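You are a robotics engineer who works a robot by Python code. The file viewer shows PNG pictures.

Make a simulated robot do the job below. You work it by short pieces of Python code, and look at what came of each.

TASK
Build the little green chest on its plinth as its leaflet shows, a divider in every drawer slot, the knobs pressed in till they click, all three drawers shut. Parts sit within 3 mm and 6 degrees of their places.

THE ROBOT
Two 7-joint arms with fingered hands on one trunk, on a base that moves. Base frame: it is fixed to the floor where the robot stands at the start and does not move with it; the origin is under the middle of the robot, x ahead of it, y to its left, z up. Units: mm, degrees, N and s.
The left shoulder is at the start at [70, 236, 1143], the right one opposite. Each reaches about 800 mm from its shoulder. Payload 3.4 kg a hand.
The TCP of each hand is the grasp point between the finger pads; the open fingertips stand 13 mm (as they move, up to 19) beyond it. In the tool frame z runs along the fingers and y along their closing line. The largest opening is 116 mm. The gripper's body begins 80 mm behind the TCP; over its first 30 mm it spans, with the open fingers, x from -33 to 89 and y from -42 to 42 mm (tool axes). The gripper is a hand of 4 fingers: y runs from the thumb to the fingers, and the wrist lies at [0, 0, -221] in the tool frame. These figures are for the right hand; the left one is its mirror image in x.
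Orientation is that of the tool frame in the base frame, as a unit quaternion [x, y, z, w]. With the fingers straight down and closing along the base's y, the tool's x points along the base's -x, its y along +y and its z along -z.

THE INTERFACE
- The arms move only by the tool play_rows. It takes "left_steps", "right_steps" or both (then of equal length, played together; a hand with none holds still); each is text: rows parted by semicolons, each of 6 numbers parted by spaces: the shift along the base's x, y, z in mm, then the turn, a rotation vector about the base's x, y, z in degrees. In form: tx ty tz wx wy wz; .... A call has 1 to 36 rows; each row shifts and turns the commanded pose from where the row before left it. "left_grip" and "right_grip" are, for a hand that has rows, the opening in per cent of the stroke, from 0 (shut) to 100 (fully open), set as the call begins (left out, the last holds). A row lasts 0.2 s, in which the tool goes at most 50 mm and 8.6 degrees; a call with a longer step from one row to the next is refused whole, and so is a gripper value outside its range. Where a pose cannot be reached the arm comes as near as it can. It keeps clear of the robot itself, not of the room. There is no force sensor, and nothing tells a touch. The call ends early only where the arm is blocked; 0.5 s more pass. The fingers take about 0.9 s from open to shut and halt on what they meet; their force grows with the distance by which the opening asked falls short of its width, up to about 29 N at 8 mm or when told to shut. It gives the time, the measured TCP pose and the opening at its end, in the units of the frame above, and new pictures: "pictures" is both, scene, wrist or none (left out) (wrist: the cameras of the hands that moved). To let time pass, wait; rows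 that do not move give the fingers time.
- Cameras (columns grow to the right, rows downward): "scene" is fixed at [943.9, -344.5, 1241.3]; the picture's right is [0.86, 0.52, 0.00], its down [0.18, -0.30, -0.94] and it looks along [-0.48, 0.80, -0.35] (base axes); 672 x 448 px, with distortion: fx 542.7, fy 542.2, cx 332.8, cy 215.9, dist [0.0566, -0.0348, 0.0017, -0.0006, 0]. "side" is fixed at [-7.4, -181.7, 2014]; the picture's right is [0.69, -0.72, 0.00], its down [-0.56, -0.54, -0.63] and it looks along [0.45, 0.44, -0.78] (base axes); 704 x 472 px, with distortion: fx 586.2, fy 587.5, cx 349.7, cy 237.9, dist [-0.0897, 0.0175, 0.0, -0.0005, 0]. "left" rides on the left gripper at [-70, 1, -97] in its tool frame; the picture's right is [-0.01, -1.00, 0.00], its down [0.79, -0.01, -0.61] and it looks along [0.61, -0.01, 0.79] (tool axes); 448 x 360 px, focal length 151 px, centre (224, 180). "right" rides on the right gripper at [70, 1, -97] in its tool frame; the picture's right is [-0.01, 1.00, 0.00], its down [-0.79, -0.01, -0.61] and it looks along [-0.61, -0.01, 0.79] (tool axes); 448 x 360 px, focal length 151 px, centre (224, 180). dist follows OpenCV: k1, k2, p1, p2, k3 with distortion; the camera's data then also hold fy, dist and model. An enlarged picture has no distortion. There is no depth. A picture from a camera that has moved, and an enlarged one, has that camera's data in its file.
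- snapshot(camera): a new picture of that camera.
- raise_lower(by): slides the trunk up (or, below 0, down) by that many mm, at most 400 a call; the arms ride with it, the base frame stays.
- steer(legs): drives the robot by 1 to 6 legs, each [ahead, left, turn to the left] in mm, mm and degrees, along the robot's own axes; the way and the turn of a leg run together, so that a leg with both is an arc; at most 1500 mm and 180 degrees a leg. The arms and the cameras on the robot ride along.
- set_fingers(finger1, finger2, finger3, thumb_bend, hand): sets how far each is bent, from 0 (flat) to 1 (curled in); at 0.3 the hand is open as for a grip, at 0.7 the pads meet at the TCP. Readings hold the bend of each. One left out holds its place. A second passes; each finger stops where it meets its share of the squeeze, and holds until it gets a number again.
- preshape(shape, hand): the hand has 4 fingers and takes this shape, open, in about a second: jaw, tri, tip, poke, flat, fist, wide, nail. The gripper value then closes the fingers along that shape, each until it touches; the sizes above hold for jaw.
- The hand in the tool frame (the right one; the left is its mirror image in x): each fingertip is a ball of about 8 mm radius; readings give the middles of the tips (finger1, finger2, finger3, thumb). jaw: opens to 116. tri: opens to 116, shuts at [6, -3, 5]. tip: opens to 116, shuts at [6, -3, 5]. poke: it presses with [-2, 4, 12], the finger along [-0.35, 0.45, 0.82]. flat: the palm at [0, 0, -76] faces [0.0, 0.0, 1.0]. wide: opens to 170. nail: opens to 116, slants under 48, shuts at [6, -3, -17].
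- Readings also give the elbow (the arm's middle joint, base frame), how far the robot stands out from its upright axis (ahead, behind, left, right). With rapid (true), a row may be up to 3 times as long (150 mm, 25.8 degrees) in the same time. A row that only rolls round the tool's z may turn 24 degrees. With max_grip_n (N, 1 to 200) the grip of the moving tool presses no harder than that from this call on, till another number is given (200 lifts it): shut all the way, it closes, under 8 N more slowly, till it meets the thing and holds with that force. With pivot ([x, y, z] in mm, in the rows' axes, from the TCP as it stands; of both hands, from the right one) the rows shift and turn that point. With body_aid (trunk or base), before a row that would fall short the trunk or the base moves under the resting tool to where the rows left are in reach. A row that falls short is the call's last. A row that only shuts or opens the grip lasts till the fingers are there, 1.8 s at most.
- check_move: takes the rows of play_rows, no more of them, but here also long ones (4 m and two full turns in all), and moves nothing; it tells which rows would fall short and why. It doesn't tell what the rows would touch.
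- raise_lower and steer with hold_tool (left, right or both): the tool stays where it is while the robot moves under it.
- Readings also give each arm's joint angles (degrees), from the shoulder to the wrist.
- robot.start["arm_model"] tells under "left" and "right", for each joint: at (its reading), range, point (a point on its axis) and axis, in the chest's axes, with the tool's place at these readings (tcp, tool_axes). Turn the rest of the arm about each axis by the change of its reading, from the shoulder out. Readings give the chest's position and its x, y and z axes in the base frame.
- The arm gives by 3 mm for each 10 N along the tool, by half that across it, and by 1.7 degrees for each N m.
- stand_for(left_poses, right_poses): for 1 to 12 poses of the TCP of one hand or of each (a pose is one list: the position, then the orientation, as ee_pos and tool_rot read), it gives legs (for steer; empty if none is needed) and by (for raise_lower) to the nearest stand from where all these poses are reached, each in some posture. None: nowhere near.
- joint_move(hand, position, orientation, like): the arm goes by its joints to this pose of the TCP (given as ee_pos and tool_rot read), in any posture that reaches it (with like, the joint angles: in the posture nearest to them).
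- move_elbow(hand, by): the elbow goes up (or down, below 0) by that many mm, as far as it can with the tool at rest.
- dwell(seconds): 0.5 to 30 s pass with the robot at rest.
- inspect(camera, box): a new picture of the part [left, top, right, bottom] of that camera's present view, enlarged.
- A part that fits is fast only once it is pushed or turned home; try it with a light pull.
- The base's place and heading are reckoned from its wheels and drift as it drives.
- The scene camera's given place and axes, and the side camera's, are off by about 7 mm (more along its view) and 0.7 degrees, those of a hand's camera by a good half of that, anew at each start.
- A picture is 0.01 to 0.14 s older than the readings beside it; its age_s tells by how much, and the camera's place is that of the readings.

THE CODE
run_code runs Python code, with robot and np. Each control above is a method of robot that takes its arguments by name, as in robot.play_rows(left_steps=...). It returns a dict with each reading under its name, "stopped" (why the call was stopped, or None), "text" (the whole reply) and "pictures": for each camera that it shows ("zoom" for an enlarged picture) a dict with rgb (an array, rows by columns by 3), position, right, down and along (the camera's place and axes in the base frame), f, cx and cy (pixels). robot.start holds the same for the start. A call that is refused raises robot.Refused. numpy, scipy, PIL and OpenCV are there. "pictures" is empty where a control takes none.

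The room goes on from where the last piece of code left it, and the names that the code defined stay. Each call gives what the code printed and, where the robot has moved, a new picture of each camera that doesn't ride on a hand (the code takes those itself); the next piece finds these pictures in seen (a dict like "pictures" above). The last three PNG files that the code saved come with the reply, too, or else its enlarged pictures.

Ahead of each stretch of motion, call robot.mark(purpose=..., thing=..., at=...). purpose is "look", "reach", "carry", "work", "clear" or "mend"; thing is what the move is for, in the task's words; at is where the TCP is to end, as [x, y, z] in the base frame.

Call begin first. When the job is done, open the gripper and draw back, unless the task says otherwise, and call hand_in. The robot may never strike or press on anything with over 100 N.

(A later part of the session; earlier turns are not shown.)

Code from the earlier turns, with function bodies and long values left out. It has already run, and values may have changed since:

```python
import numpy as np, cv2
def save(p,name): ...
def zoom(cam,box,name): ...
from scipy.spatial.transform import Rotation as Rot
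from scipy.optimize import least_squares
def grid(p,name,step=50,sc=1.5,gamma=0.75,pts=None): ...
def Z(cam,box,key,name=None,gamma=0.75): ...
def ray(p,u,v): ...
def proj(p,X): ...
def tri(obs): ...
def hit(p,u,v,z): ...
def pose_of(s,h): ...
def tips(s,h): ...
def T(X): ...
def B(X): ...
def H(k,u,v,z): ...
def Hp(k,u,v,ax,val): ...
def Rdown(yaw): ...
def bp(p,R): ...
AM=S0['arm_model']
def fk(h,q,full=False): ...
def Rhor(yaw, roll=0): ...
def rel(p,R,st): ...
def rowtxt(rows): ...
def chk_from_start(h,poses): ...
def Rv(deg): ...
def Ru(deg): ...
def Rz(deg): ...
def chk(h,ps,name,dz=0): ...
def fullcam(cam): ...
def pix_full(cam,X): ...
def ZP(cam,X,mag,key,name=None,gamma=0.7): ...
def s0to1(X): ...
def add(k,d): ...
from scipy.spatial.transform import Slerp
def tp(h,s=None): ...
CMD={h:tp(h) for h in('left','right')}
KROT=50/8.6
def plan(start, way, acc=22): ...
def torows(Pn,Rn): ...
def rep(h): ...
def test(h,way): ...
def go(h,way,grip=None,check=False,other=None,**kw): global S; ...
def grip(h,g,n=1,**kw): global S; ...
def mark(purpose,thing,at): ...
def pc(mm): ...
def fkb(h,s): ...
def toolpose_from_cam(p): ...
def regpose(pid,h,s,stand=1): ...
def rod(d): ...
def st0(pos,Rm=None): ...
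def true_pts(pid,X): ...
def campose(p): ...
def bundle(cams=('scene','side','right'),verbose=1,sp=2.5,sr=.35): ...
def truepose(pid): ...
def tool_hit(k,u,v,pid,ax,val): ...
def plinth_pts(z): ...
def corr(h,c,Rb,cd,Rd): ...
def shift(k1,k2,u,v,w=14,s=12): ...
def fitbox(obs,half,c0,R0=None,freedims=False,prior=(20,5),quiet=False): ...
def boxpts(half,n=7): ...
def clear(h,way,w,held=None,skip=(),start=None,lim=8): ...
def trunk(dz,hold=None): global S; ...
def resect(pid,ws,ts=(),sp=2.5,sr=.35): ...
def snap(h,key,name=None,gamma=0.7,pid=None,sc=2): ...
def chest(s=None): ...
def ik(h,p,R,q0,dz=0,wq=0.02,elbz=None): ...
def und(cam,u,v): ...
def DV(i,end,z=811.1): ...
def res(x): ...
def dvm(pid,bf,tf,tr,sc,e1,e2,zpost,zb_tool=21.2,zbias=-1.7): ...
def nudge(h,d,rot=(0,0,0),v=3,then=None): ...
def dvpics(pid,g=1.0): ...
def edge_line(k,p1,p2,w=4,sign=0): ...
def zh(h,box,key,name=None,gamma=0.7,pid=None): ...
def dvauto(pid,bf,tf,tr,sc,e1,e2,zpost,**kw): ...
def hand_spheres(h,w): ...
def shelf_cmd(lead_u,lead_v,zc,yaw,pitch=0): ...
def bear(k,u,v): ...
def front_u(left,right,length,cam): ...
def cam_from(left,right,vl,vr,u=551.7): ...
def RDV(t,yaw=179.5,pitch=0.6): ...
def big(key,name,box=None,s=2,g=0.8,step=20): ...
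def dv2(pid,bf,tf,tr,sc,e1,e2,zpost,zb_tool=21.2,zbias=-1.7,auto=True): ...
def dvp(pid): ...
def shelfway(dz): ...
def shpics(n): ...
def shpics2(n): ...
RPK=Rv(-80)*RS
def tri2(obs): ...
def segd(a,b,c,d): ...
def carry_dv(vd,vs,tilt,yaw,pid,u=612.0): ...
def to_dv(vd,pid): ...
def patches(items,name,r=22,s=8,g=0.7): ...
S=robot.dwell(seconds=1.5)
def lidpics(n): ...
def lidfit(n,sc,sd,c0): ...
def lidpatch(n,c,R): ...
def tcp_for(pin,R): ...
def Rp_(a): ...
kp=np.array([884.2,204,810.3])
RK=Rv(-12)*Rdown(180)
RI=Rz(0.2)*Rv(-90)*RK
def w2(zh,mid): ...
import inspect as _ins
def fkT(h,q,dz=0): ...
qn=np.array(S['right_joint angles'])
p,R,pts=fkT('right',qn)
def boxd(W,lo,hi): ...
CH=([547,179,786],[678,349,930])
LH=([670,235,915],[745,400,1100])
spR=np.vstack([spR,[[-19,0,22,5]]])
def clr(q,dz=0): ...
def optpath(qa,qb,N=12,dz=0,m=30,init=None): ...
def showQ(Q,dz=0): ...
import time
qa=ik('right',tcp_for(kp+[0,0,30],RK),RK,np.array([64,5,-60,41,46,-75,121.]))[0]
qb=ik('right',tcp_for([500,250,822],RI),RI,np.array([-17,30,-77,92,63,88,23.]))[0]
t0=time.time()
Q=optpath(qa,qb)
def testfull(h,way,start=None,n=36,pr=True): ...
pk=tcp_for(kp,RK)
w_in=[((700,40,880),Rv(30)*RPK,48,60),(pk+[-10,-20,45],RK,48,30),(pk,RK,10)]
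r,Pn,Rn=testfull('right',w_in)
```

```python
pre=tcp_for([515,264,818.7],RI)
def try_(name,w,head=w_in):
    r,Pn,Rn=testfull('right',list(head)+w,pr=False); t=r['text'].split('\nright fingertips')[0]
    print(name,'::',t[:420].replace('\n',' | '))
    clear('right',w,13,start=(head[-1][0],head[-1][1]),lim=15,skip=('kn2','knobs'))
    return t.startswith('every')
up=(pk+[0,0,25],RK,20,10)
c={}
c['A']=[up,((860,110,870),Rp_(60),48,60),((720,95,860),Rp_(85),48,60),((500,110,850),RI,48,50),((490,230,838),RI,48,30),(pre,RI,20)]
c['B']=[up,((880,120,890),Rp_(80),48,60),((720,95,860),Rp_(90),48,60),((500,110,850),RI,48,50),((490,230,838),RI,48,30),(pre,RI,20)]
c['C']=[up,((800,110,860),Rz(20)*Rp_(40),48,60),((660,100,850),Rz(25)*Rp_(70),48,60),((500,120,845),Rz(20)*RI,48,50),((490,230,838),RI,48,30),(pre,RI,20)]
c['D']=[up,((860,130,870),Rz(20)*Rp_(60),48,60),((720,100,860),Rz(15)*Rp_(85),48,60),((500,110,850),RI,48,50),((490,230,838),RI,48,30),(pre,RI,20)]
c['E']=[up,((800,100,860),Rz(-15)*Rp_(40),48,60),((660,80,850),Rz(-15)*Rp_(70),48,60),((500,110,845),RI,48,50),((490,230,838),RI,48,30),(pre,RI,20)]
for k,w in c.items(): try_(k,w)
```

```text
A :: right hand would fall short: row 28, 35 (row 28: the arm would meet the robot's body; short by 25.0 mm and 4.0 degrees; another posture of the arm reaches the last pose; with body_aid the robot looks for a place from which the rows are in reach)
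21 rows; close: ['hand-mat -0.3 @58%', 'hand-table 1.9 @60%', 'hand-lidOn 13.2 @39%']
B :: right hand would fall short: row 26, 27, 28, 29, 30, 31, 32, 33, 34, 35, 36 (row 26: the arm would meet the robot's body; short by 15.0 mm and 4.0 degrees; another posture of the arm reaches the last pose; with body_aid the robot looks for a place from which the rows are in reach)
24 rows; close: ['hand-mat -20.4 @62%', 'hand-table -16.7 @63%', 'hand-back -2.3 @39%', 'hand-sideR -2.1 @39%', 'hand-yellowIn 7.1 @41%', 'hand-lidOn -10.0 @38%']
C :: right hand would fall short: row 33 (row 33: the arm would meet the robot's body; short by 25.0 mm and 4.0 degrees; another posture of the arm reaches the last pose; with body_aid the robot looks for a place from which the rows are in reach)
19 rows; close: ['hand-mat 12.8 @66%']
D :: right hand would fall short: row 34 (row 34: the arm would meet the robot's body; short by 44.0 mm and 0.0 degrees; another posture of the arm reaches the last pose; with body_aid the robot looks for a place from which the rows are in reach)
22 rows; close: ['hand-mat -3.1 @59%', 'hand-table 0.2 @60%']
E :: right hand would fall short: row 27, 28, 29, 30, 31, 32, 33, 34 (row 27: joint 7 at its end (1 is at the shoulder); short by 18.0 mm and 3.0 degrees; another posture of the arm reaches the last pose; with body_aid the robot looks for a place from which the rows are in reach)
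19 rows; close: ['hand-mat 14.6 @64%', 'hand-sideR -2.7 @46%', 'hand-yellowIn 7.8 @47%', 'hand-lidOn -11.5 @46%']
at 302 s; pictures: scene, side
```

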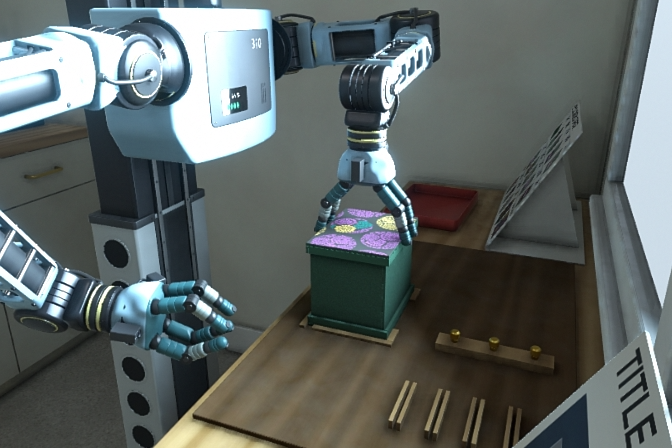

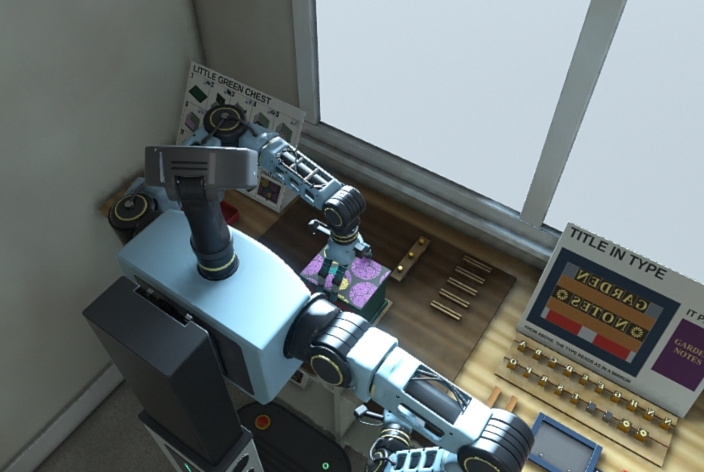

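```python
pL,RL=CMD['left']
ZP('scene',B(np.array([612,230,915.])),4.0,'lid_b4')
mark('clear','lid',pL+[0,0,37])
ok=go('left',[(pL+[0,0,4.0],RL,2,0.3),(pL+[0,0,12],RL,8,3),(pL+[0,0,37],RL,25)],grip=84,max_grip_n=200)
ZP('scene',B(np.array([612,230,915.])),4.0,'lid_af','lid_af.png')
for X in ([547.7,179.7,929.6],[677.8,179.7,929.6],[677.8,179.7,803.65]):
    c_=proj('lid_b4',B(np.array(X))); print(X,c_.round(1),shift('lid_b4','lid_af',*c_))
```

```text
left t 303.5 tcp [612.7 267.6 961.7] err [-1.25  0.34 -0.48] rot err [ 0.19  0.33 -0.17] w 143.2 q [97.8, 11.3, -97.2, 106.0, 95.7, -81.9, -86.3] elb [ 605.  573. 1223.] chest z 1187.0 
[547.7, 179.7, 929.6] [131.6 214.5] (array([ 0.11, -0.08]), np.float32(0.9934933))
[677.8, 179.7, 929.6] [464.  267.3] (array([-0.01, -0.43]), np.float32(0.9595541))
Traceback (most recent call last):
  File "code255", line 7, in <module>
    c_=proj('lid_b4',B(np.array(X))); print(X,c_.round(1),shift('lid_b4','lid_af',*c_))
                                                          ~~~~~^^^^^^^^^^^^^^^^^^^^^^^
  File "code49", line 5, in shift
    t=a[v-w:v+w+1,u-w:u+w+1]; m=cv2.matchTemplate(b[v-w-s:v+w+s+1,u-w-s:u+w+s+1],t,cv2.TM_CCOEFF_NORMED)
                                ~~~~~~~~~~~~~~~~~^^^^^^^^^^^^^^^^^^^^^^^^^^^^^^^^^^^^^^^^^^^^^^^^^^^^^^^
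cv2.error: OpenCV(4.12.0) /io/opencv/modules/imgproc/src/templmatch.cpp:587: error: (-215:Assertion failed) corr.rows <= img.rows + templ.rows - 1 && corr.cols <= img.cols + templ.cols - 1 in function 'crossCorr'
at 303 s; pictures: scene, side, lid_af.png
```

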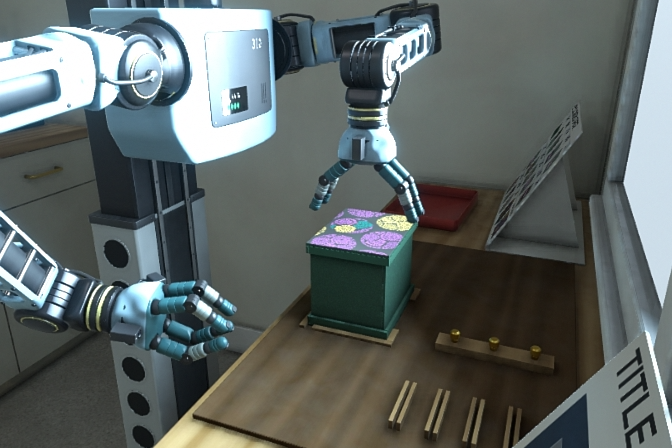

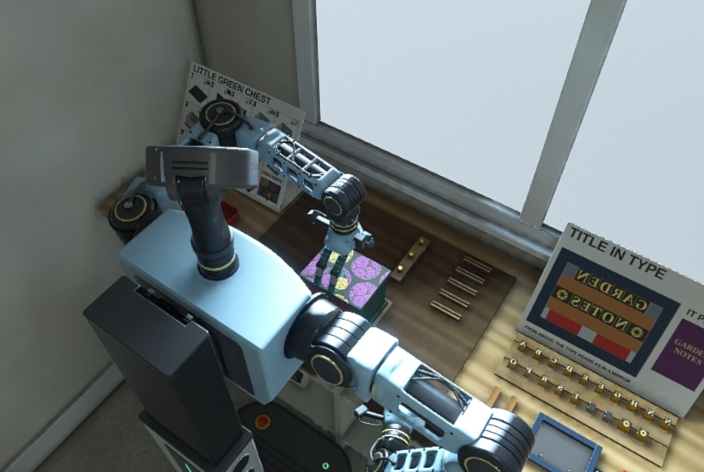

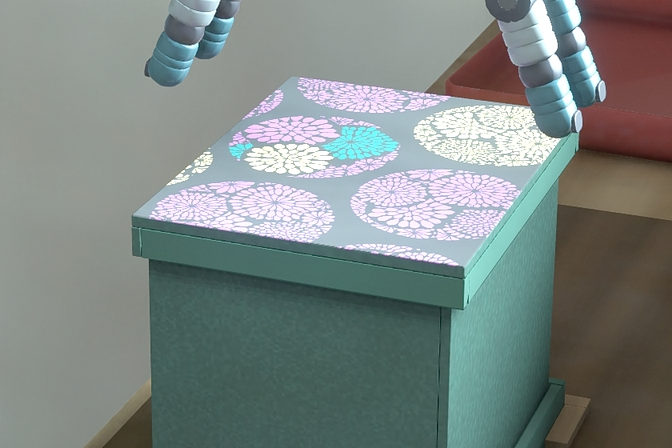

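```python
RB=Rz(0.2)*Ru(-28)*Rdown(180)
wL=[((690,266,966),Ru(-12)*Rdown(155),48,30),((716,265,950),RB,30,10),((712,265,926.5),RB,15)]
test('left',wL); clear('left',wL,8,lim=12)
w_in=[((700,40,885),Rv(30)*RPK,48,60),(pk+[-6,-12,45],RK,48,25),(pk+[0,0,18],RK,20)]
clear('right',w_in,26,lim=15)
head=w_in[:-1]+[(pk,RK,10)]
pre=tcp_for([520,264,818.7],RI)
c={}
c['F']=[up,((800,110,865),Rz(20)*Rp_(40),48,60),((660,100,858),Rz(25)*Rp_(68),48,60),((505,125,850),Rz(22)*RI,48,50),((506,225,839),Rz(8)*RI,48,30),(pre,RI,20)]
c['G']=[up,((800,120,865),Rz(25)*Rp_(35),48,60),((660,105,858),Rz(30)*Rp_(62),48,60),((505,135,850),Rz(26)*Rp_(84),48,50),((506,235,839),Rz(8)*RI,48,30),(pre,RI,20)]
for k,w in c.items(): try_(k,w,head)
```

```text
17 rows
every row is in reach
17 rows; close: ['hand-lidOn 5.5 @100%']
19 rows; close: ['hand-kn2 10.8 @100%']
F :: right hand would fall short: row 33 (row 33: the arm would meet the robot's body; short by 4.0 mm and 1.0 degrees; another posture of the arm reaches the last pose; with body_aid the robot looks for a place from which the rows are in reach)
19 rows; close: []
G :: right hand would fall short: row 33 (row 33: the arm would meet the robot's body; short by 20.0 mm and 6.0 degrees; another posture of the arm reaches the last pose; with body_aid the robot looks for a place from which the rows are in reach)
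18 rows; close: []
at 303 s; pictures: scene, side
```

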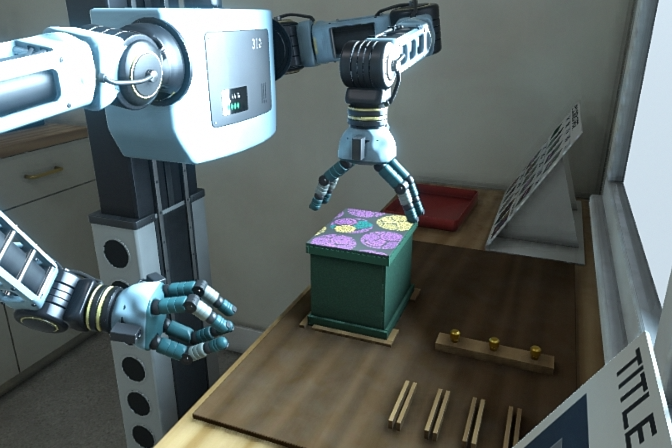

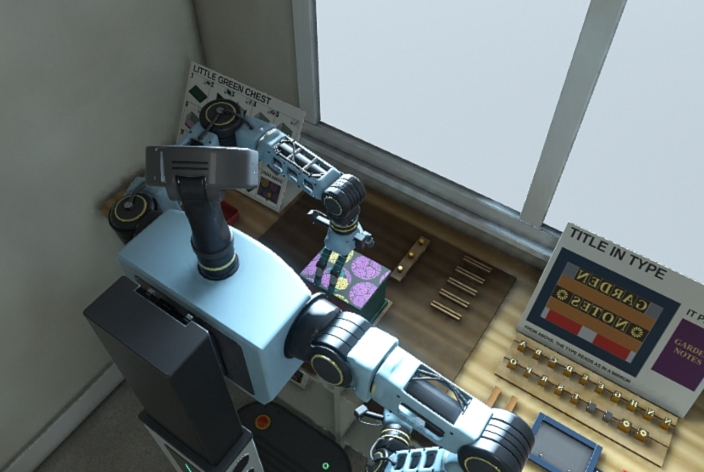

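```python
r,Pn,Rn=testfull('right',head+c['F'],pr=False)
for i in range(28,37): print(i,Pn[i].round(0),Rn[i].as_matrix()[:,2].round(2),(Pn[i]-221*Rn[i].as_matrix()[:,2]).round(0))
c={}
c['H']=[up,((800,110,865),Rz(20)*Rp_(40),48,60),((660,100,858),Rz(25)*Rp_(68),48,60),((520,125,850),Rz(22)*RI,48,40),((514,225,839),Rz(8)*RI,48,30),(pre,RI,20)]
c['I']=[up,((800,110,865),Rz(20)*Rp_(40),48,60),((660,100,858),Rz(15)*Rp_(72),48,60),((515,115,850),Rz(10)*RI,48,40),((512,225,839),Rz(4)*RI,48,30),(pre,RI,20)]
c['J']=[up,((800,110,865),Rz(20)*Rp_(40),48,60),((660,100,858),Rz(25)*Rp_(68),48,60),((515,125,845),Rz(30)*RI,48,40),((514,240,838),Rz(22)*RI,48,30),(pre,RI,20)]
c['K']=[up,((820,110,870),Rz(20)*Rp_(50),48,60),((660,95,865),Rz(15)*Rp_(80),48,60),((515,110,865),Rz(10)*RI,48,40),((512,225,845),Rz(4)*RI,48,30),(pre,RI,20)]
for k,w in c.items(): try_(k,w,head)
```

```text
28 [660. 103. 858.] [ 0.9   0.4  -0.19] [462.  14. 899.]
29 [613. 108. 856.] [ 0.91  0.41 -0.06] [412.  18. 869.]
30 [567. 115. 853.] [0.92 0.4  0.06] [364.  28. 841.]
31 [523. 130. 850.] [0.92 0.36 0.16] [320.  50. 814.]
32 [506. 171. 845.] [0.94 0.27 0.21] [297. 113. 799.]
33 [507. 233. 838.] [0.97 0.11 0.21] [293. 210. 793.]
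34 [511. 264. 836.] [0.98 0.   0.21] [295. 263. 790.]
Traceback (most recent call last):
  File "code257", line 2, in <module>
    for i in range(28,37): print(i,Pn[i].round(0),Rn[i].as_matrix()[:,2].round(2),(Pn[i]-221*Rn[i].as_matrix()[:,2]).round(0))
                                   ~~^^^
IndexError: index 35 is out of bounds for axis 0 with size 35
at 303 s; pictures: scene, side
```

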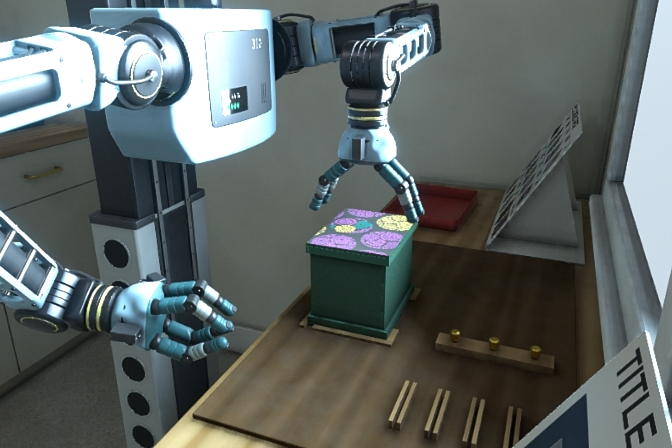

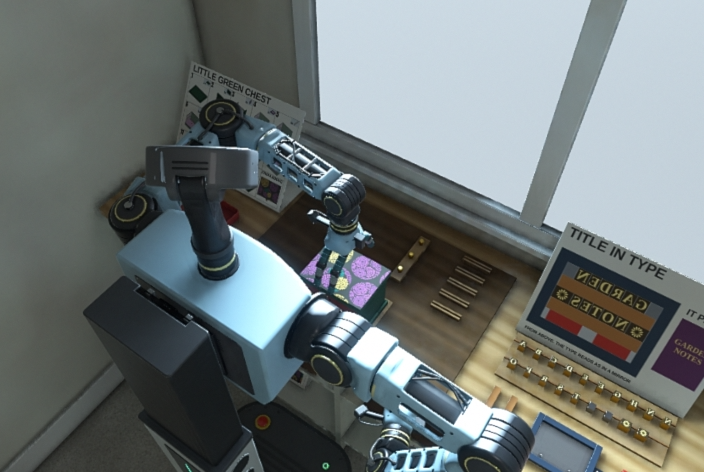

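```python
c={}
c['H']=[up,((800,110,865),Rz(20)*Rp_(40),48,60),((660,100,858),Rz(25)*Rp_(68),48,60),((520,125,850),Rz(22)*RI,48,40),((514,225,839),Rz(8)*RI,48,30),(pre,RI,20)]
c['I']=[up,((800,110,865),Rz(20)*Rp_(40),48,60),((660,100,858),Rz(15)*Rp_(72),48,60),((515,115,850),Rz(10)*RI,48,40),((512,225,839),Rz(4)*RI,48,30),(pre,RI,20)]
c['J']=[up,((800,110,865),Rz(20)*Rp_(40),48,60),((660,100,858),Rz(25)*Rp_(68),48,60),((515,125,845),Rz(30)*RI,48,40),((514,240,838),Rz(22)*RI,48,30),(pre,RI,20)]
c['K']=[up,((820,110,870),Rz(20)*Rp_(50),48,60),((660,95,865),Rz(15)*Rp_(80),48,60),((515,110,865),Rz(10)*RI,48,40),((512,225,845),Rz(4)*RI,48,30),(pre,RI,20)]
for k,w in c.items(): try_(k,w,head)
```

```text
H :: right hand would fall short: row 32 (row 32: the arm would meet the robot's body; short by 4.0 mm and 1.0 degrees; another posture of the arm reaches the last pose; with body_aid the robot looks for a place from which the rows are in reach)
18 rows; close: []
I :: right hand would fall short: row 32 (row 32: the arm would meet the robot's body; short by 23.0 mm and 1.0 degrees; another posture of the arm reaches the last pose; with body_aid the robot looks for a place from which the rows are in reach)
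19 rows; close: []
J :: right hand would fall short: row 34 (row 34: the arm would meet the robot's body; short by 4.0 mm and 4.0 degrees; another posture of the arm reaches the last pose; with body_aid the robot looks for a place from which the rows are in reach)
23 rows; close: ['hand-mat 14.6 @54%', 'hand-table 14.9 @56%', 'hand-sideR 14.9 @66%']
K :: right hand would fall short: row 33 (row 33: the arm would meet the robot's body; short by 22.0 mm and 1.0 degrees; another posture of the arm reaches the last pose; with body_aid the robot looks for a place from which the rows are in reach)
20 rows; close: []
at 303 s; pictures: scene, side
```

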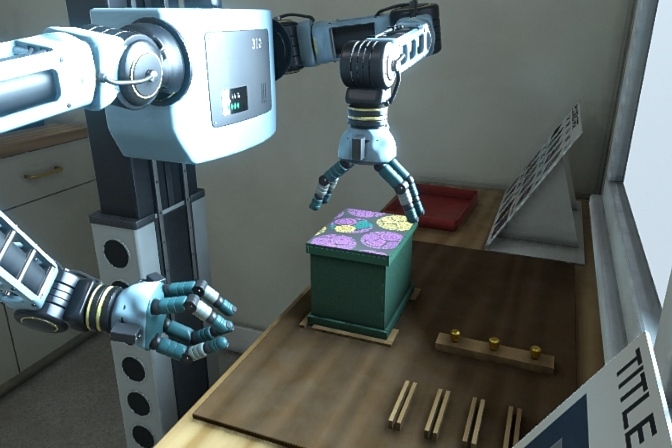

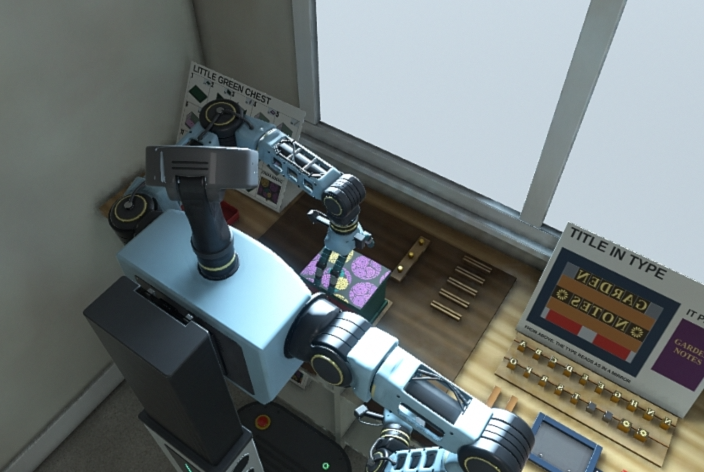

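```python
def testmix(h,way,nfine=18,tail=300):
    Pn,Rn=plan(CMD[h],way); N=len(Pn)
    ds=np.r_[0,np.cumsum(np.maximum(np.linalg.norm(np.diff(Pn,axis=0),axis=1),np.degrees((Rn[1:]*Rn[:-1].inv()).magnitude())*KROT))]
    x=np.r_[np.linspace(0,ds[-1]-tail,37-nfine),np.linspace(ds[-1]-tail,ds[-1],nfine+1)[1:]]
    Pp=np.stack([np.interp(x,ds,Pn[:,j]) for j in range(3)],1); Rr=Slerp(ds,Rn)(np.clip(x,0,ds[-1]))
    t=robot.check_move(**{h+'_steps':rowtxt(torows(Pp,Rr))})['text'].split('\nright fingertips')[0]; return t,Pp,Rr
for k,w in c.items():
    t,Pp,Rr=testmix('right',head+w); print(k,t[:200])
print(Pp[-12:].round(0))
```

```text
H right hand would fall short: row 35 (row 35: the arm would meet the robot's body; short by 13.0 mm and 3.0 degrees; another posture of the arm reaches the last pose; with body_aid the robot looks for 
I right hand would fall short: row 33 (row 33: the arm would meet the robot's body; short by 7.0 mm and 0.0 degrees; another posture of the arm reaches the last pose; with body_aid the robot looks for a
J right hand would fall short: row 34 (row 34: the arm would meet the robot's body; short by 3.0 mm and 3.0 degrees; another posture of the arm reaches the last pose; with body_aid the robot looks for a
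K right hand would fall short: row 33 (row 33: the arm would meet the robot's body; short by 7.0 mm and 0.0 degrees; another posture of the arm reaches the last pose; with body_aid the robot looks for a
[[557. 108. 865.]
 [541. 112. 864.]
 [527. 119. 863.]
 [522. 134. 861.]
 [517. 150. 858.]
 [514. 166. 855.]
 [513. 182. 852.]
 [513. 199. 850.]
 [512. 215. 847.]
 [512. 231. 843.]
 [512. 248. 840.]
 [511. 264. 836.]]
at 303 s; pictures: scene, side
```

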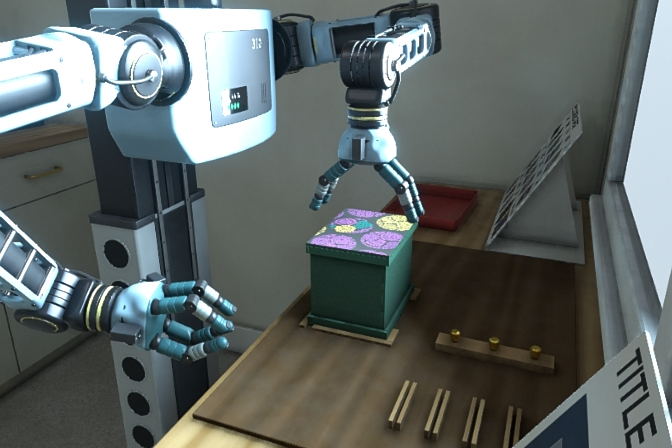

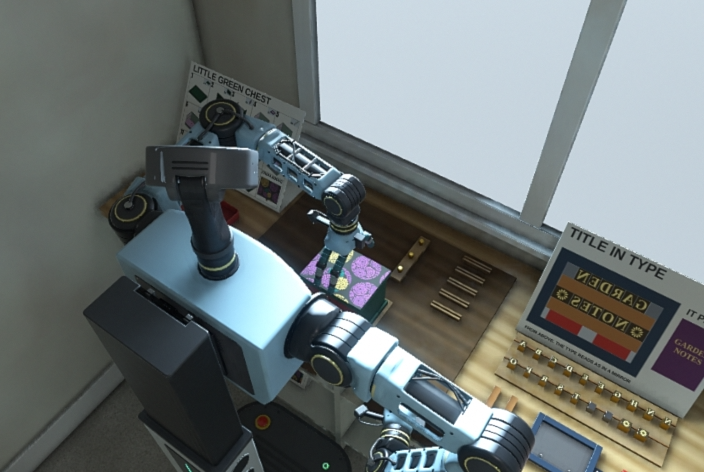

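```python
def shifted(w,d): return w[:3]+[(np.array(x[0])+d,)+tuple(x[1:]) for x in w[3:]]
for d in ([0,0,-80],[0,0,-40],[0,0,40],[0,0,76],[10,0,0],[20,0,0],[40,0,0]):
    for k in 'HI':
        t,Pp,Rr=testmix('right',head+shifted(c[k],np.array(d))); print(d,k,t[:130])
```

```text
[0, 0, -80] H right hand would fall short: row 35 (row 35: the arm would meet the robot's body; short by 4.0 mm and 1.0 degrees; another posture
[0, 0, -80] I right hand would fall short: row 34 (row 34: the arm would meet the robot's body; short by 5.0 mm and 0.0 degrees; another posture
[0, 0, -40] H right hand would fall short: row 34 (row 34: the arm would meet the robot's body; short by 8.0 mm and 1.0 degrees; another posture
[0, 0, -40] I right hand would fall short: row 33 (row 33: the arm would meet the robot's body; short by 7.0 mm and 0.0 degrees; another posture
[0, 0, 40] H right hand would fall short: row 35 (row 35: the arm would meet the robot's body; short by 14.0 mm and 3.0 degrees; another postur
[0, 0, 40] I right hand would fall short: row 34 (row 34: the arm would meet the robot's body; short by 11.0 mm and 1.0 degrees; another postur
[0, 0, 76] H right hand would fall short: row 35 (row 35: the arm would meet the robot's body; short by 4.0 mm and 1.0 degrees; another posture
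[0, 0, 76] I right hand would fall short: row 36 (row 36: the arm would meet the robot's body; short by 8.0 mm and 1.0 degrees; another posture
[10, 0, 0] H right hand would fall short: row 35 (row 35: the arm would meet the robot's body; short by 10.0 mm and 2.0 degrees; another postur
[10, 0, 0] I right hand would fall short: row 33 (row 33: the arm would meet the robot's body; short by 5.0 mm and 0.0 degrees; another posture
[20, 0, 0] H right hand would fall short: row 35 (row 35: the arm would meet the robot's body; short by 6.0 mm and 1.0 degrees; another posture
[20, 0, 0] I right hand would fall short: row 33 (row 33: the arm would meet the robot's body; short by 3.0 mm and 0.0 degrees; another posture
[40, 0, 0] H every row is in reach
[40, 0, 0] I right hand would fall short: row 34 (row 34: the arm would meet the robot's body; short by 14.0 mm and 1.0 degrees; another postur
at 303 s; pictures: scene, side
```

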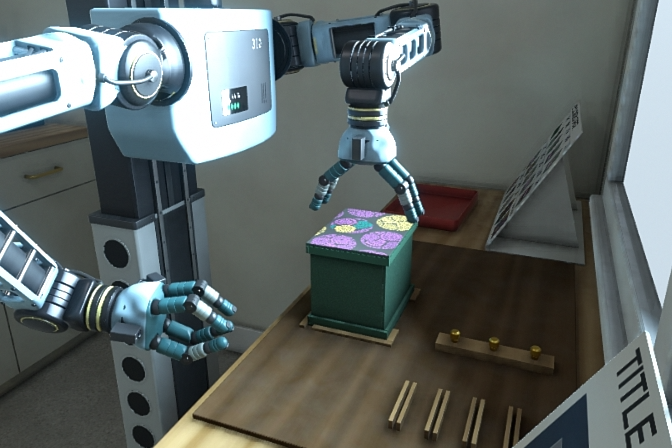

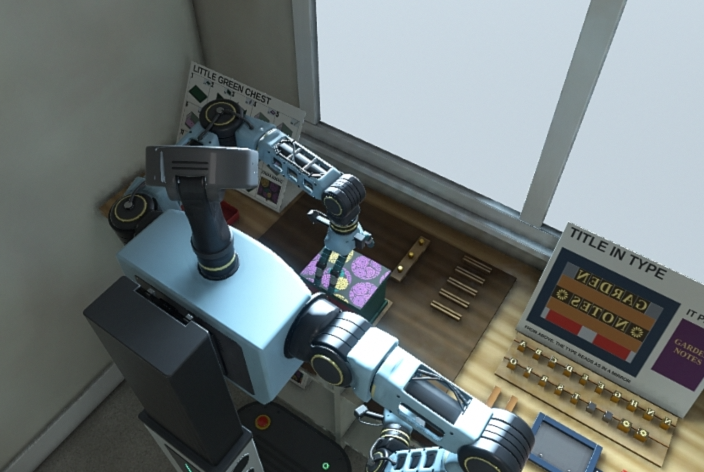

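```python
res=[]
for y1,a1,y2,a2,y3,a3 in [(40,25,60,45,55,70),(30,30,45,55,45,80),(45,35,60,60,60,85),(30,20,50,40,45,60),(20,40,35,60,40,75),(35,45,45,70,45,90),(10,20,30,40,35,60),(50,20,75,45,70,75)]:
    w=[up,((800,130,862),Rz(y1)*Rp_(a1),48,60),((650,120,858),Rz(y2)*Rp_(a2),48,60),((510,150,848),Rz(y3)*Rp_(a3),48,40),((512,250,838),Rz(y3*.35)*Rp_(90-(90-a3)*.2),48,30),(pre,RI,20)]
    t,Pp,Rr=testmix('right',head+w,14,400); print((y1,a1,y2,a2,y3,a3),t[:170]); clear('right',w,13,start=(head[-1][0],head[-1][1]),lim=15,skip=('kn2','knobs'))
```

```text
(40, 25, 60, 45, 55, 70) right hand would fall short: row 34, 35, 36 (row 34: the arm would meet the robot's body; short by 6.0 mm and 7.0 degrees; another posture of the arm reaches the last pos
25 rows; close: []
(30, 30, 45, 55, 45, 80) every row is in reach
22 rows; close: []
(45, 35, 60, 60, 60, 85) right hand would fall short: row 33, 34, 35, 36 (row 33: the arm would meet the robot's body; short by 4.0 mm and 5.0 degrees; another posture of the arm reaches the last
26 rows; close: []
(30, 20, 50, 40, 45, 60) right hand would fall short: row 27, 28, 29, 30, 31, 32, 33, 34, 35, 36 (row 27: the arm would meet the robot's body; short by 8.0 mm and 3.0 degrees; another posture of 
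22 rows; close: []
(20, 40, 35, 60, 40, 75) every row is in reach
21 rows; close: []
(35, 45, 45, 70, 45, 90) every row is in reach
23 rows; close: ['hand-mat 11.1 @59%', 'hand-table 12.2 @60%']
(10, 20, 30, 40, 35, 60) right hand would fall short: row 26, 27, 28, 29, 30, 31, 32, 33, 34, 35, 36 (row 26: joint 1 at its end (1 is at the shoulder); short by 24.0 mm and 4.0 degrees; another 
19 rows; close: []
(50, 20, 75, 45, 70, 75) right hand would fall short: row 34, 35, 36 (row 34: the arm would meet the robot's body; short by 4.0 mm and 7.0 degrees; another posture of the arm reaches the last pos
29 rows; close: []
at 303 s; pictures: scene, side
```

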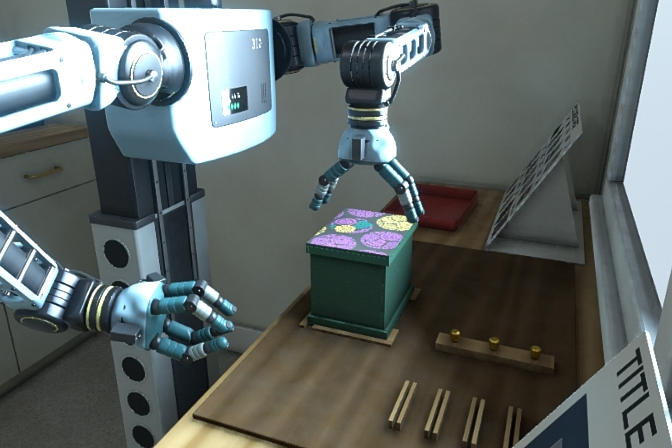

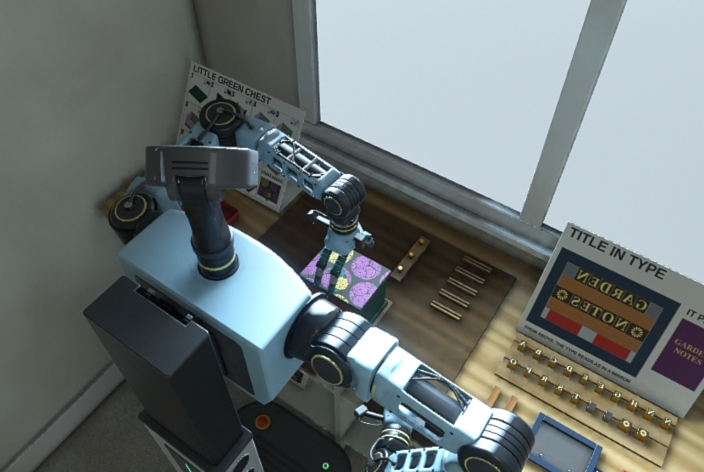

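```python
mark('reach','knob',pk+[0,0,18])
ok=go('right',w_in,grip=15.3,other=(wL,3.0),check=True,max_grip_n=200)
regpose('k2a','right',S); regpose('Lb0','left',S)
print(S['right_fingertips'],S['left_fingertips'])
ZP('scene',B(np.array([884,204,822.])),6.0,'k2a_s','a.png')
ZP('side',B(np.array([884,204,822.])),6.0,'k2a_d','b.png')
zh('right',[224-75,180-40,224+75,180+80],'k2a_h','c.png',0.7,'k2a')
```

```text
right t 308.7 tcp [902.74 205.92 839.4 ] err [0.94 1.92 2.55] rot err [ 0.23 -0.23  0.41] w 26.4 q [53.5, -0.6, -31.3, 48.5, 19.8, -85.6, 113.4] elb [ 566.   89. 1046.] chest z 1189.0 
left t 308.7 tcp [710.3  263.37 926.6 ] err [-1.7  -1.63  0.1 ] rot err [0.13 0.12 0.05] w 4.4 q [85.6, 26.4, -96.1, 98.1, 94.8, -56.1, -21.6] elb [ 587.  640. 1166.] chest z 1189.0 
[[18.9, 21.9, 4.6], [-18.7, 20.9, 5.0], [-19.2, -21.1, 4.3], [18.5, -21.1, 4.4]] [[-18.6, 11.3, 5.1], [18.9, 10.6, 5.3], [19.0, -11.2, 4.9], [-18.8, -11.1, 4.9]]
at 309 s; pictures: scene, side, a.png, b.png, c.png
```

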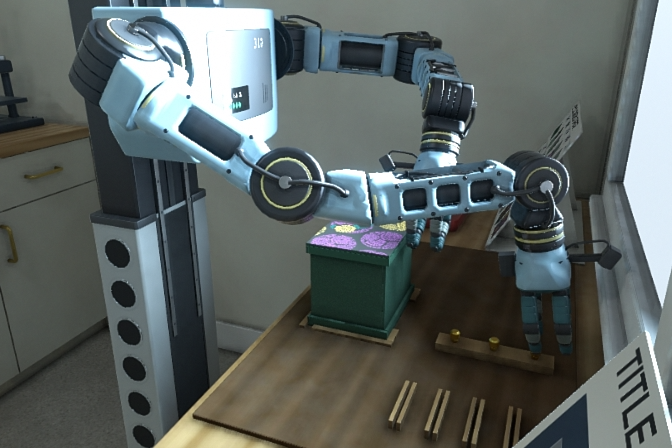

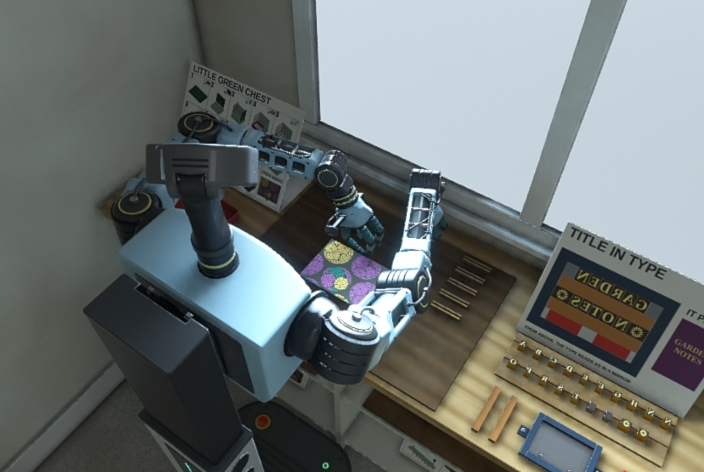

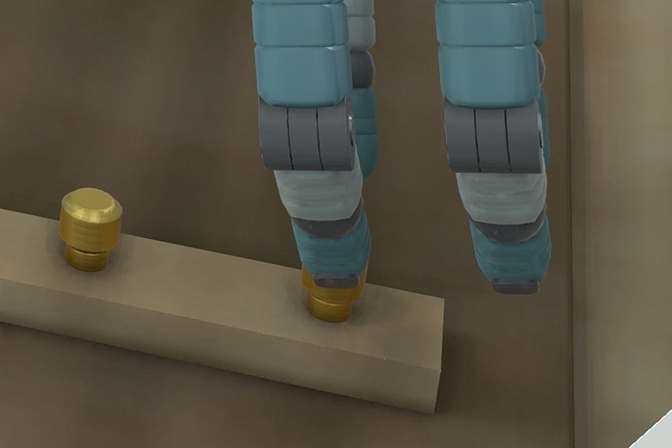

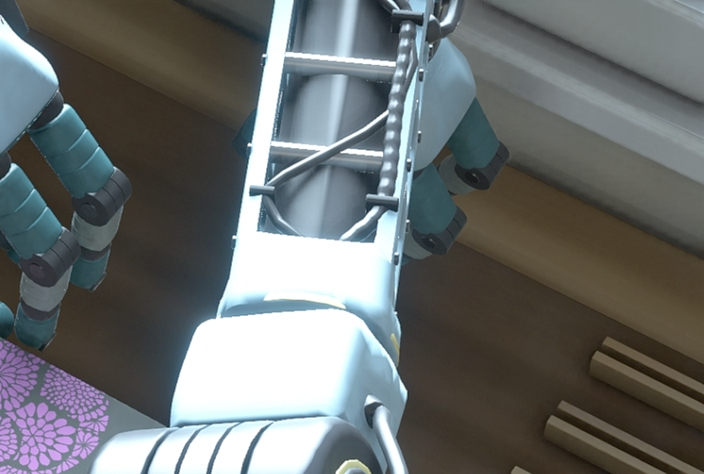

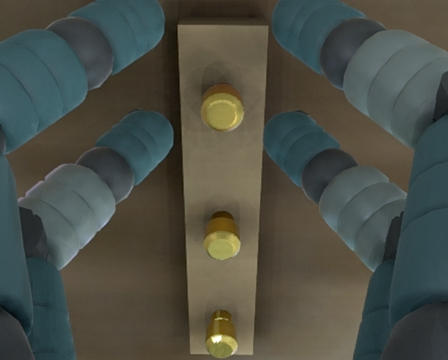

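```python
zh('right',[224-37,150,224+37,210],'k2a_h2',None,0.7,'k2a')
big('k2a_h2','a.png',(140,60,320,240),5,0.7,10)
big('s13c','b.png',(530,210,640,320),8,0.7,10)
for k,X in (('k2',[884.2,204,814.8]),('k1',[829.2,203.6,814.8]),('k0',[773.8,203.4,814.8])): print(k,proj('k2a_h',B(np.array(X))).round(1),proj('k2a_h2',B(np.array(X))).round(1),proj('s13c',B(np.array(X))).round(1))
tt=tips(S,'right'); print(T(tt))
print(proj('k2a_h',tt).round(1),proj('k2a_s',tt).round(1))
big('k2a_h','c.png',(150,0,310,360),3,0.7,20)
```

```text
k2 [224.8 118.6] [225.7 176.5] [585.2 240.3]
k1 [225.  249.8] [226.  440.1] [338.8 191.7]
k0 [224.7 350. ] [225.3 641.4] [102.8 144.7]
[[922.35 184.16 838.82]
 [885.68 184.93 830.47]
 [884.74 226.92 831.21]
 [921.6  227.16 839.1 ]]
[[306.3  19.2]
 [289.  137.2]
 [146.5 139.7]
 [130.   21.1]] [[525.4 242.1]
 [345.2 237.6]
 [351.4 140.5]
 [523.7 142.4]]
at 309 s; pictures: a.png, b.png, c.png
```

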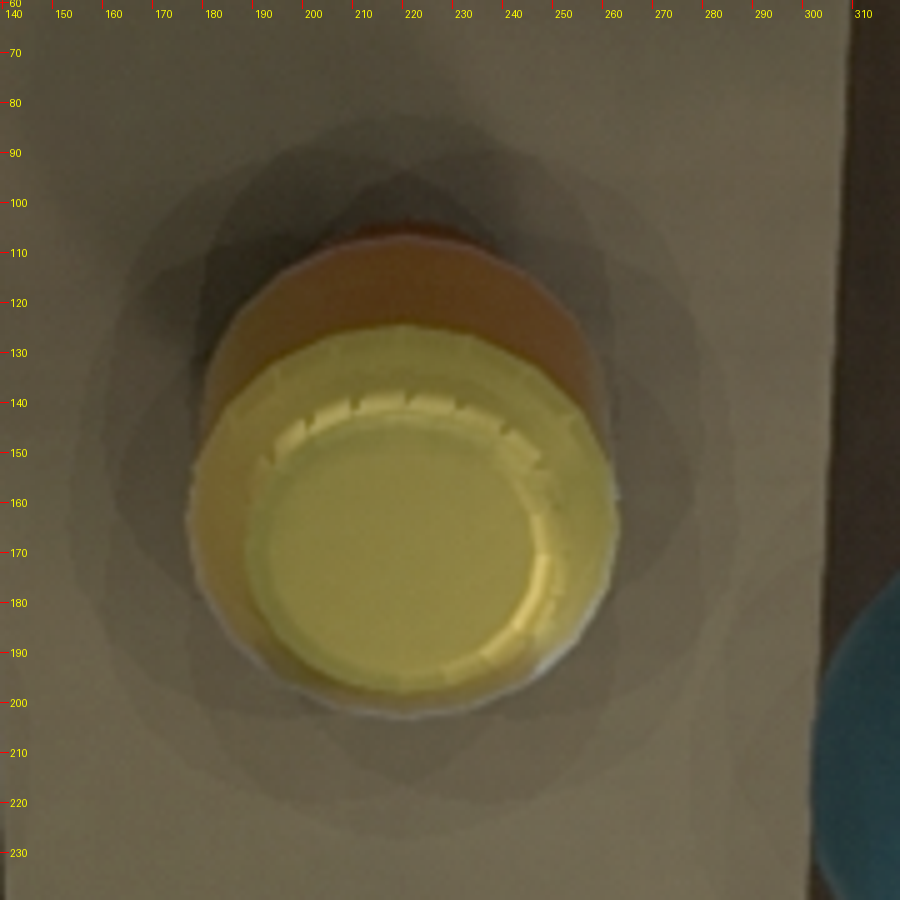

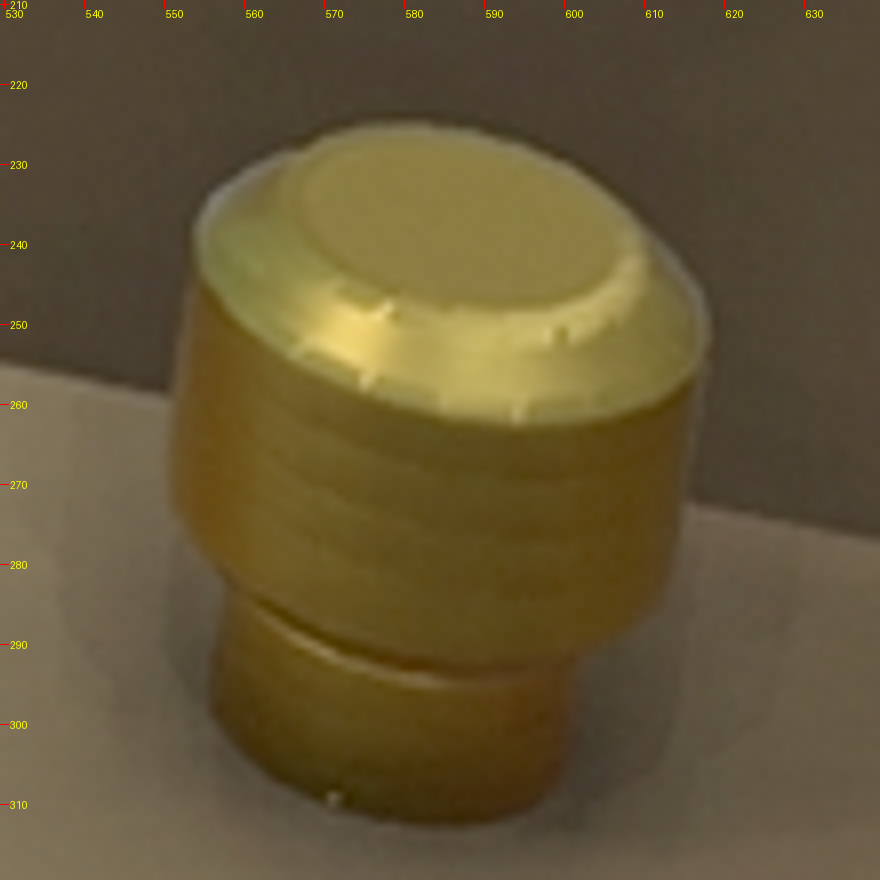

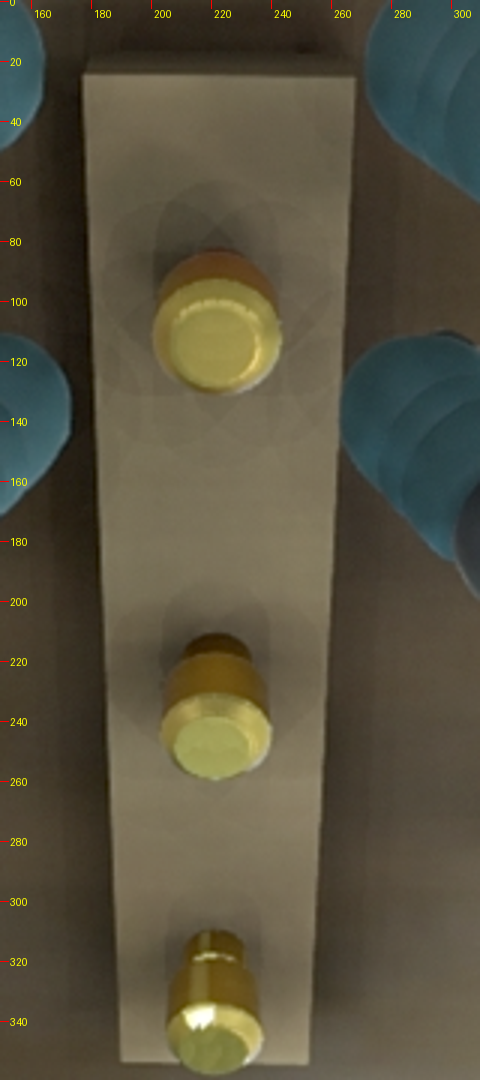

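```python
print(tri2([('k2a_h2',220.3,170.3),('s13c',587,236.5)]))
print(tri2([('k2a_h',221.3,248.3),('s13c',338.5,188.5)]))
print(tri2([('k2a_h',220.7,348.5),('s13c',103,141.5)]))
for z in (814.8,815.6): print(H('k2a_h2',220.3,170.3,z),H('k2a_h',221.3,248.3,z),H('k2a_h',220.7,348.5,z))
# finger edges in the scene picture
big('k2a_s','a.png',(260,150,400,330),5,0.7,10)
print(CMD['right'][0],tp('right')[0])
```

```text
(array([884.89, 205.01, 814.99]), [[-0.8, 2.8], [1.8, 1.4]])
(array([829.18, 205.12, 814.44]), [[-0.3, 0.8], [0.8, 1.1]])
(array([773.66, 205.22, 814.3 ]), [[-0.2, 0.6], [0.5, 1.0]])
[885.31 204.88 814.8 ] [829.89 205.01 814.8 ] [774.69 205.11 814.8 ]
[885.68 204.87 815.6 ] [830.58 205.   815.6 ] [775.72 205.1  815.6 ]
[901.81 204.   836.85] [902.74 205.92 839.4 ]
at 309 s; pictures: a.png
```

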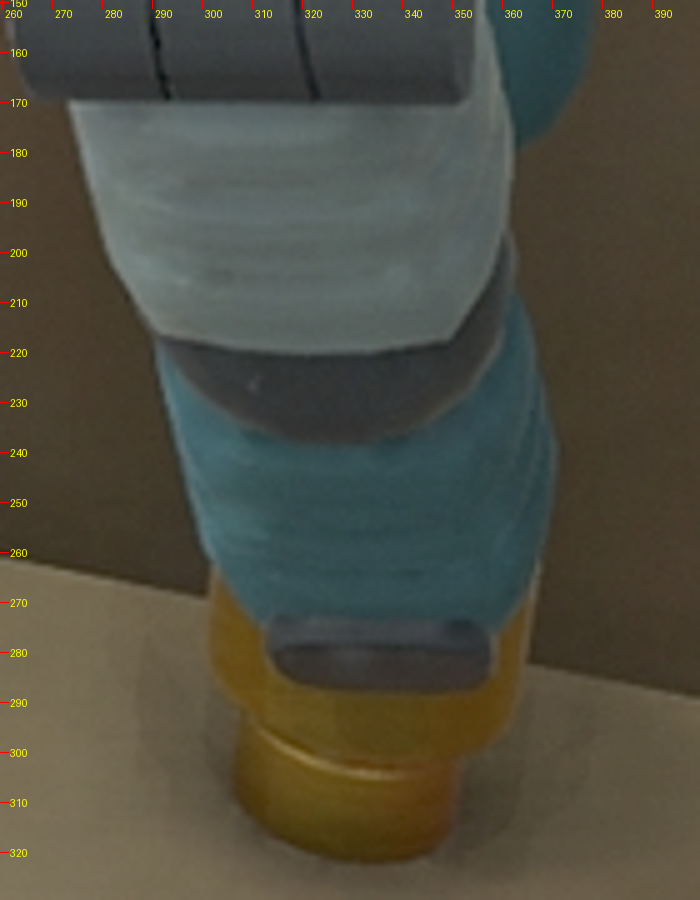

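```python
p,R=CMD['right']; tgt=p+[1.1,-1.0,-19.3]
mark('reach','knob',tgt)
go('right',[(p+[1.1,-1.0,-8],R,10,3),(tgt,R,8)])
regpose('k2b','right',S)
ZP('scene',B(np.array([884,204,822.])),6.0,'k2b_s','a.png')
zh('right',[224-37,160,224+37,220],'k2b_h','b.png',0.7,'k2b')
tt=tips(S,'right'); print(T(tt)); print(proj('k2b_h',tt).round(1),proj('k2b_s',tt).round(1))
big('k2b_s','a.png',(260,220,400,380),5,0.7,10); big('k2b_h','b.png',None,2,0.7,20)
```

```text
right t 310.1 tcp [902.17 204.29 819.6 ] err [-0.74  1.29  2.05] rot err [ 0.23 -0.23  0.41] w 26.4 q [53.5, -1.4, -31.4, 44.5, 19.4, -81.9, 112.7] elb [ 568.   96. 1045.] chest z 1189.0 
[[921.78 182.53 819.02]
 [885.11 183.3  810.67]
 [884.17 225.29 811.41]
 [921.03 225.53 819.3 ]]
[[389.4 -83.1]
 [354.7 154. ]
 [ 68.4 159.1]
 [ 35.1 -79.3]] [[509.9 321.5]
 [331.4 315.2]
 [338.2 215.2]
 [509.  218.6]]
at 310 s; pictures: scene, side, a.png, b.png
```

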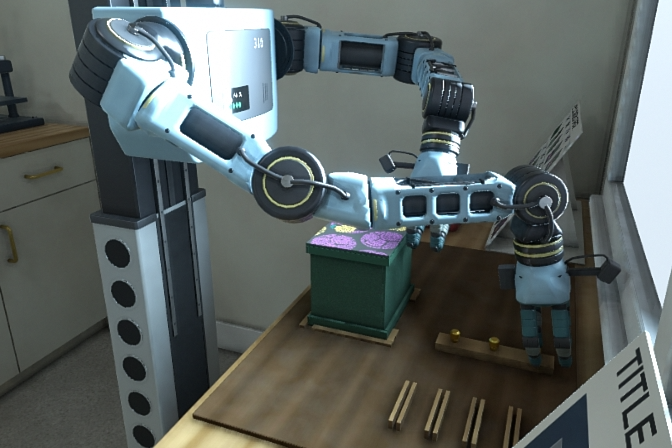

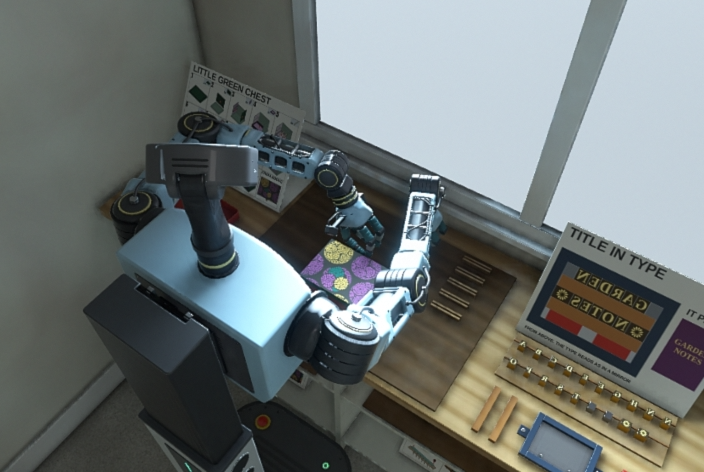

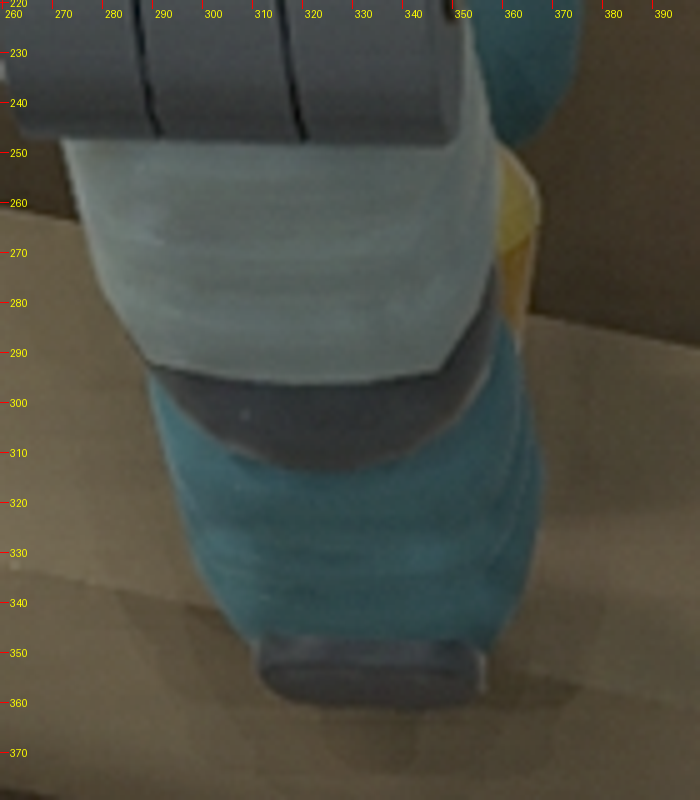

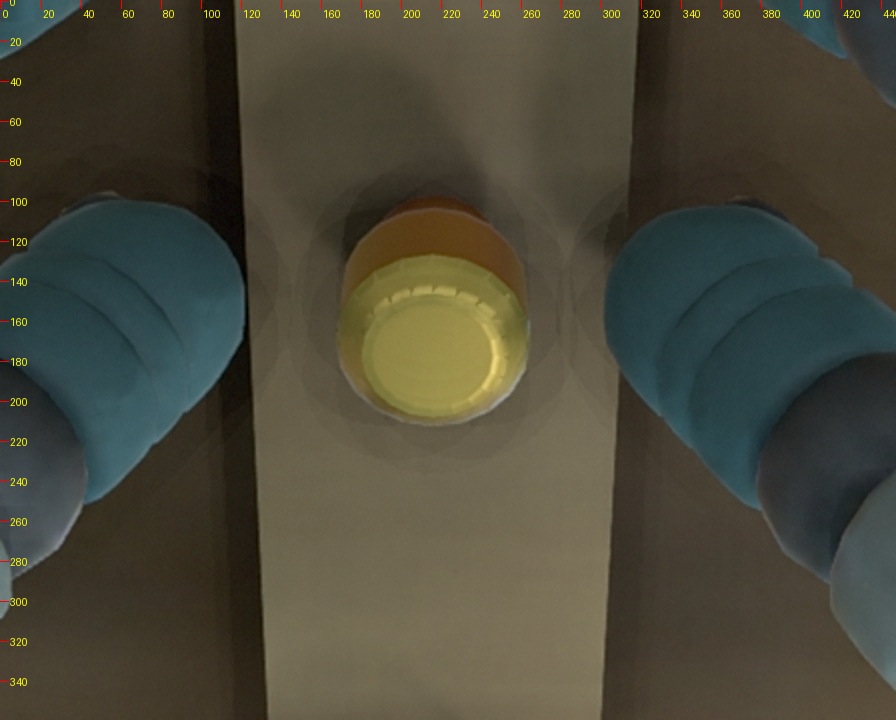

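```python
grip('right',0,2,max_grip_n=200)
regpose('k2c','right',S)
ZP('scene',B(np.array([884,204,822.])),6.0,'k2c_s','a.png')
zh('right',[224-37,160,224+37,220],'k2c_h','b.png',0.7,'k2c')
big('k2c_h','b.png',None,2,0.7,20)
```

```text
right t 311.8 tcp [902.21 203.88 819.4 ] err [-0.7   0.88  1.85] rot err [ 0.22 -0.23  0.53] w 4.3 q [53.4, -1.4, -31.4, 44.6, 19.4, -82.0, 112.7] elb [ 568.   96. 1045.] chest z 1189.0 
tips [[17.9, 4.3, 4.0], [-18.8, 11.7, 3.6], [-19.1, -11.4, 4.4], [19.0, -4.4, 3.3]] bend [0.72, 0.68, 0.68, 0.74]
at 312 s; pictures: scene, side, a.png, b.png
```

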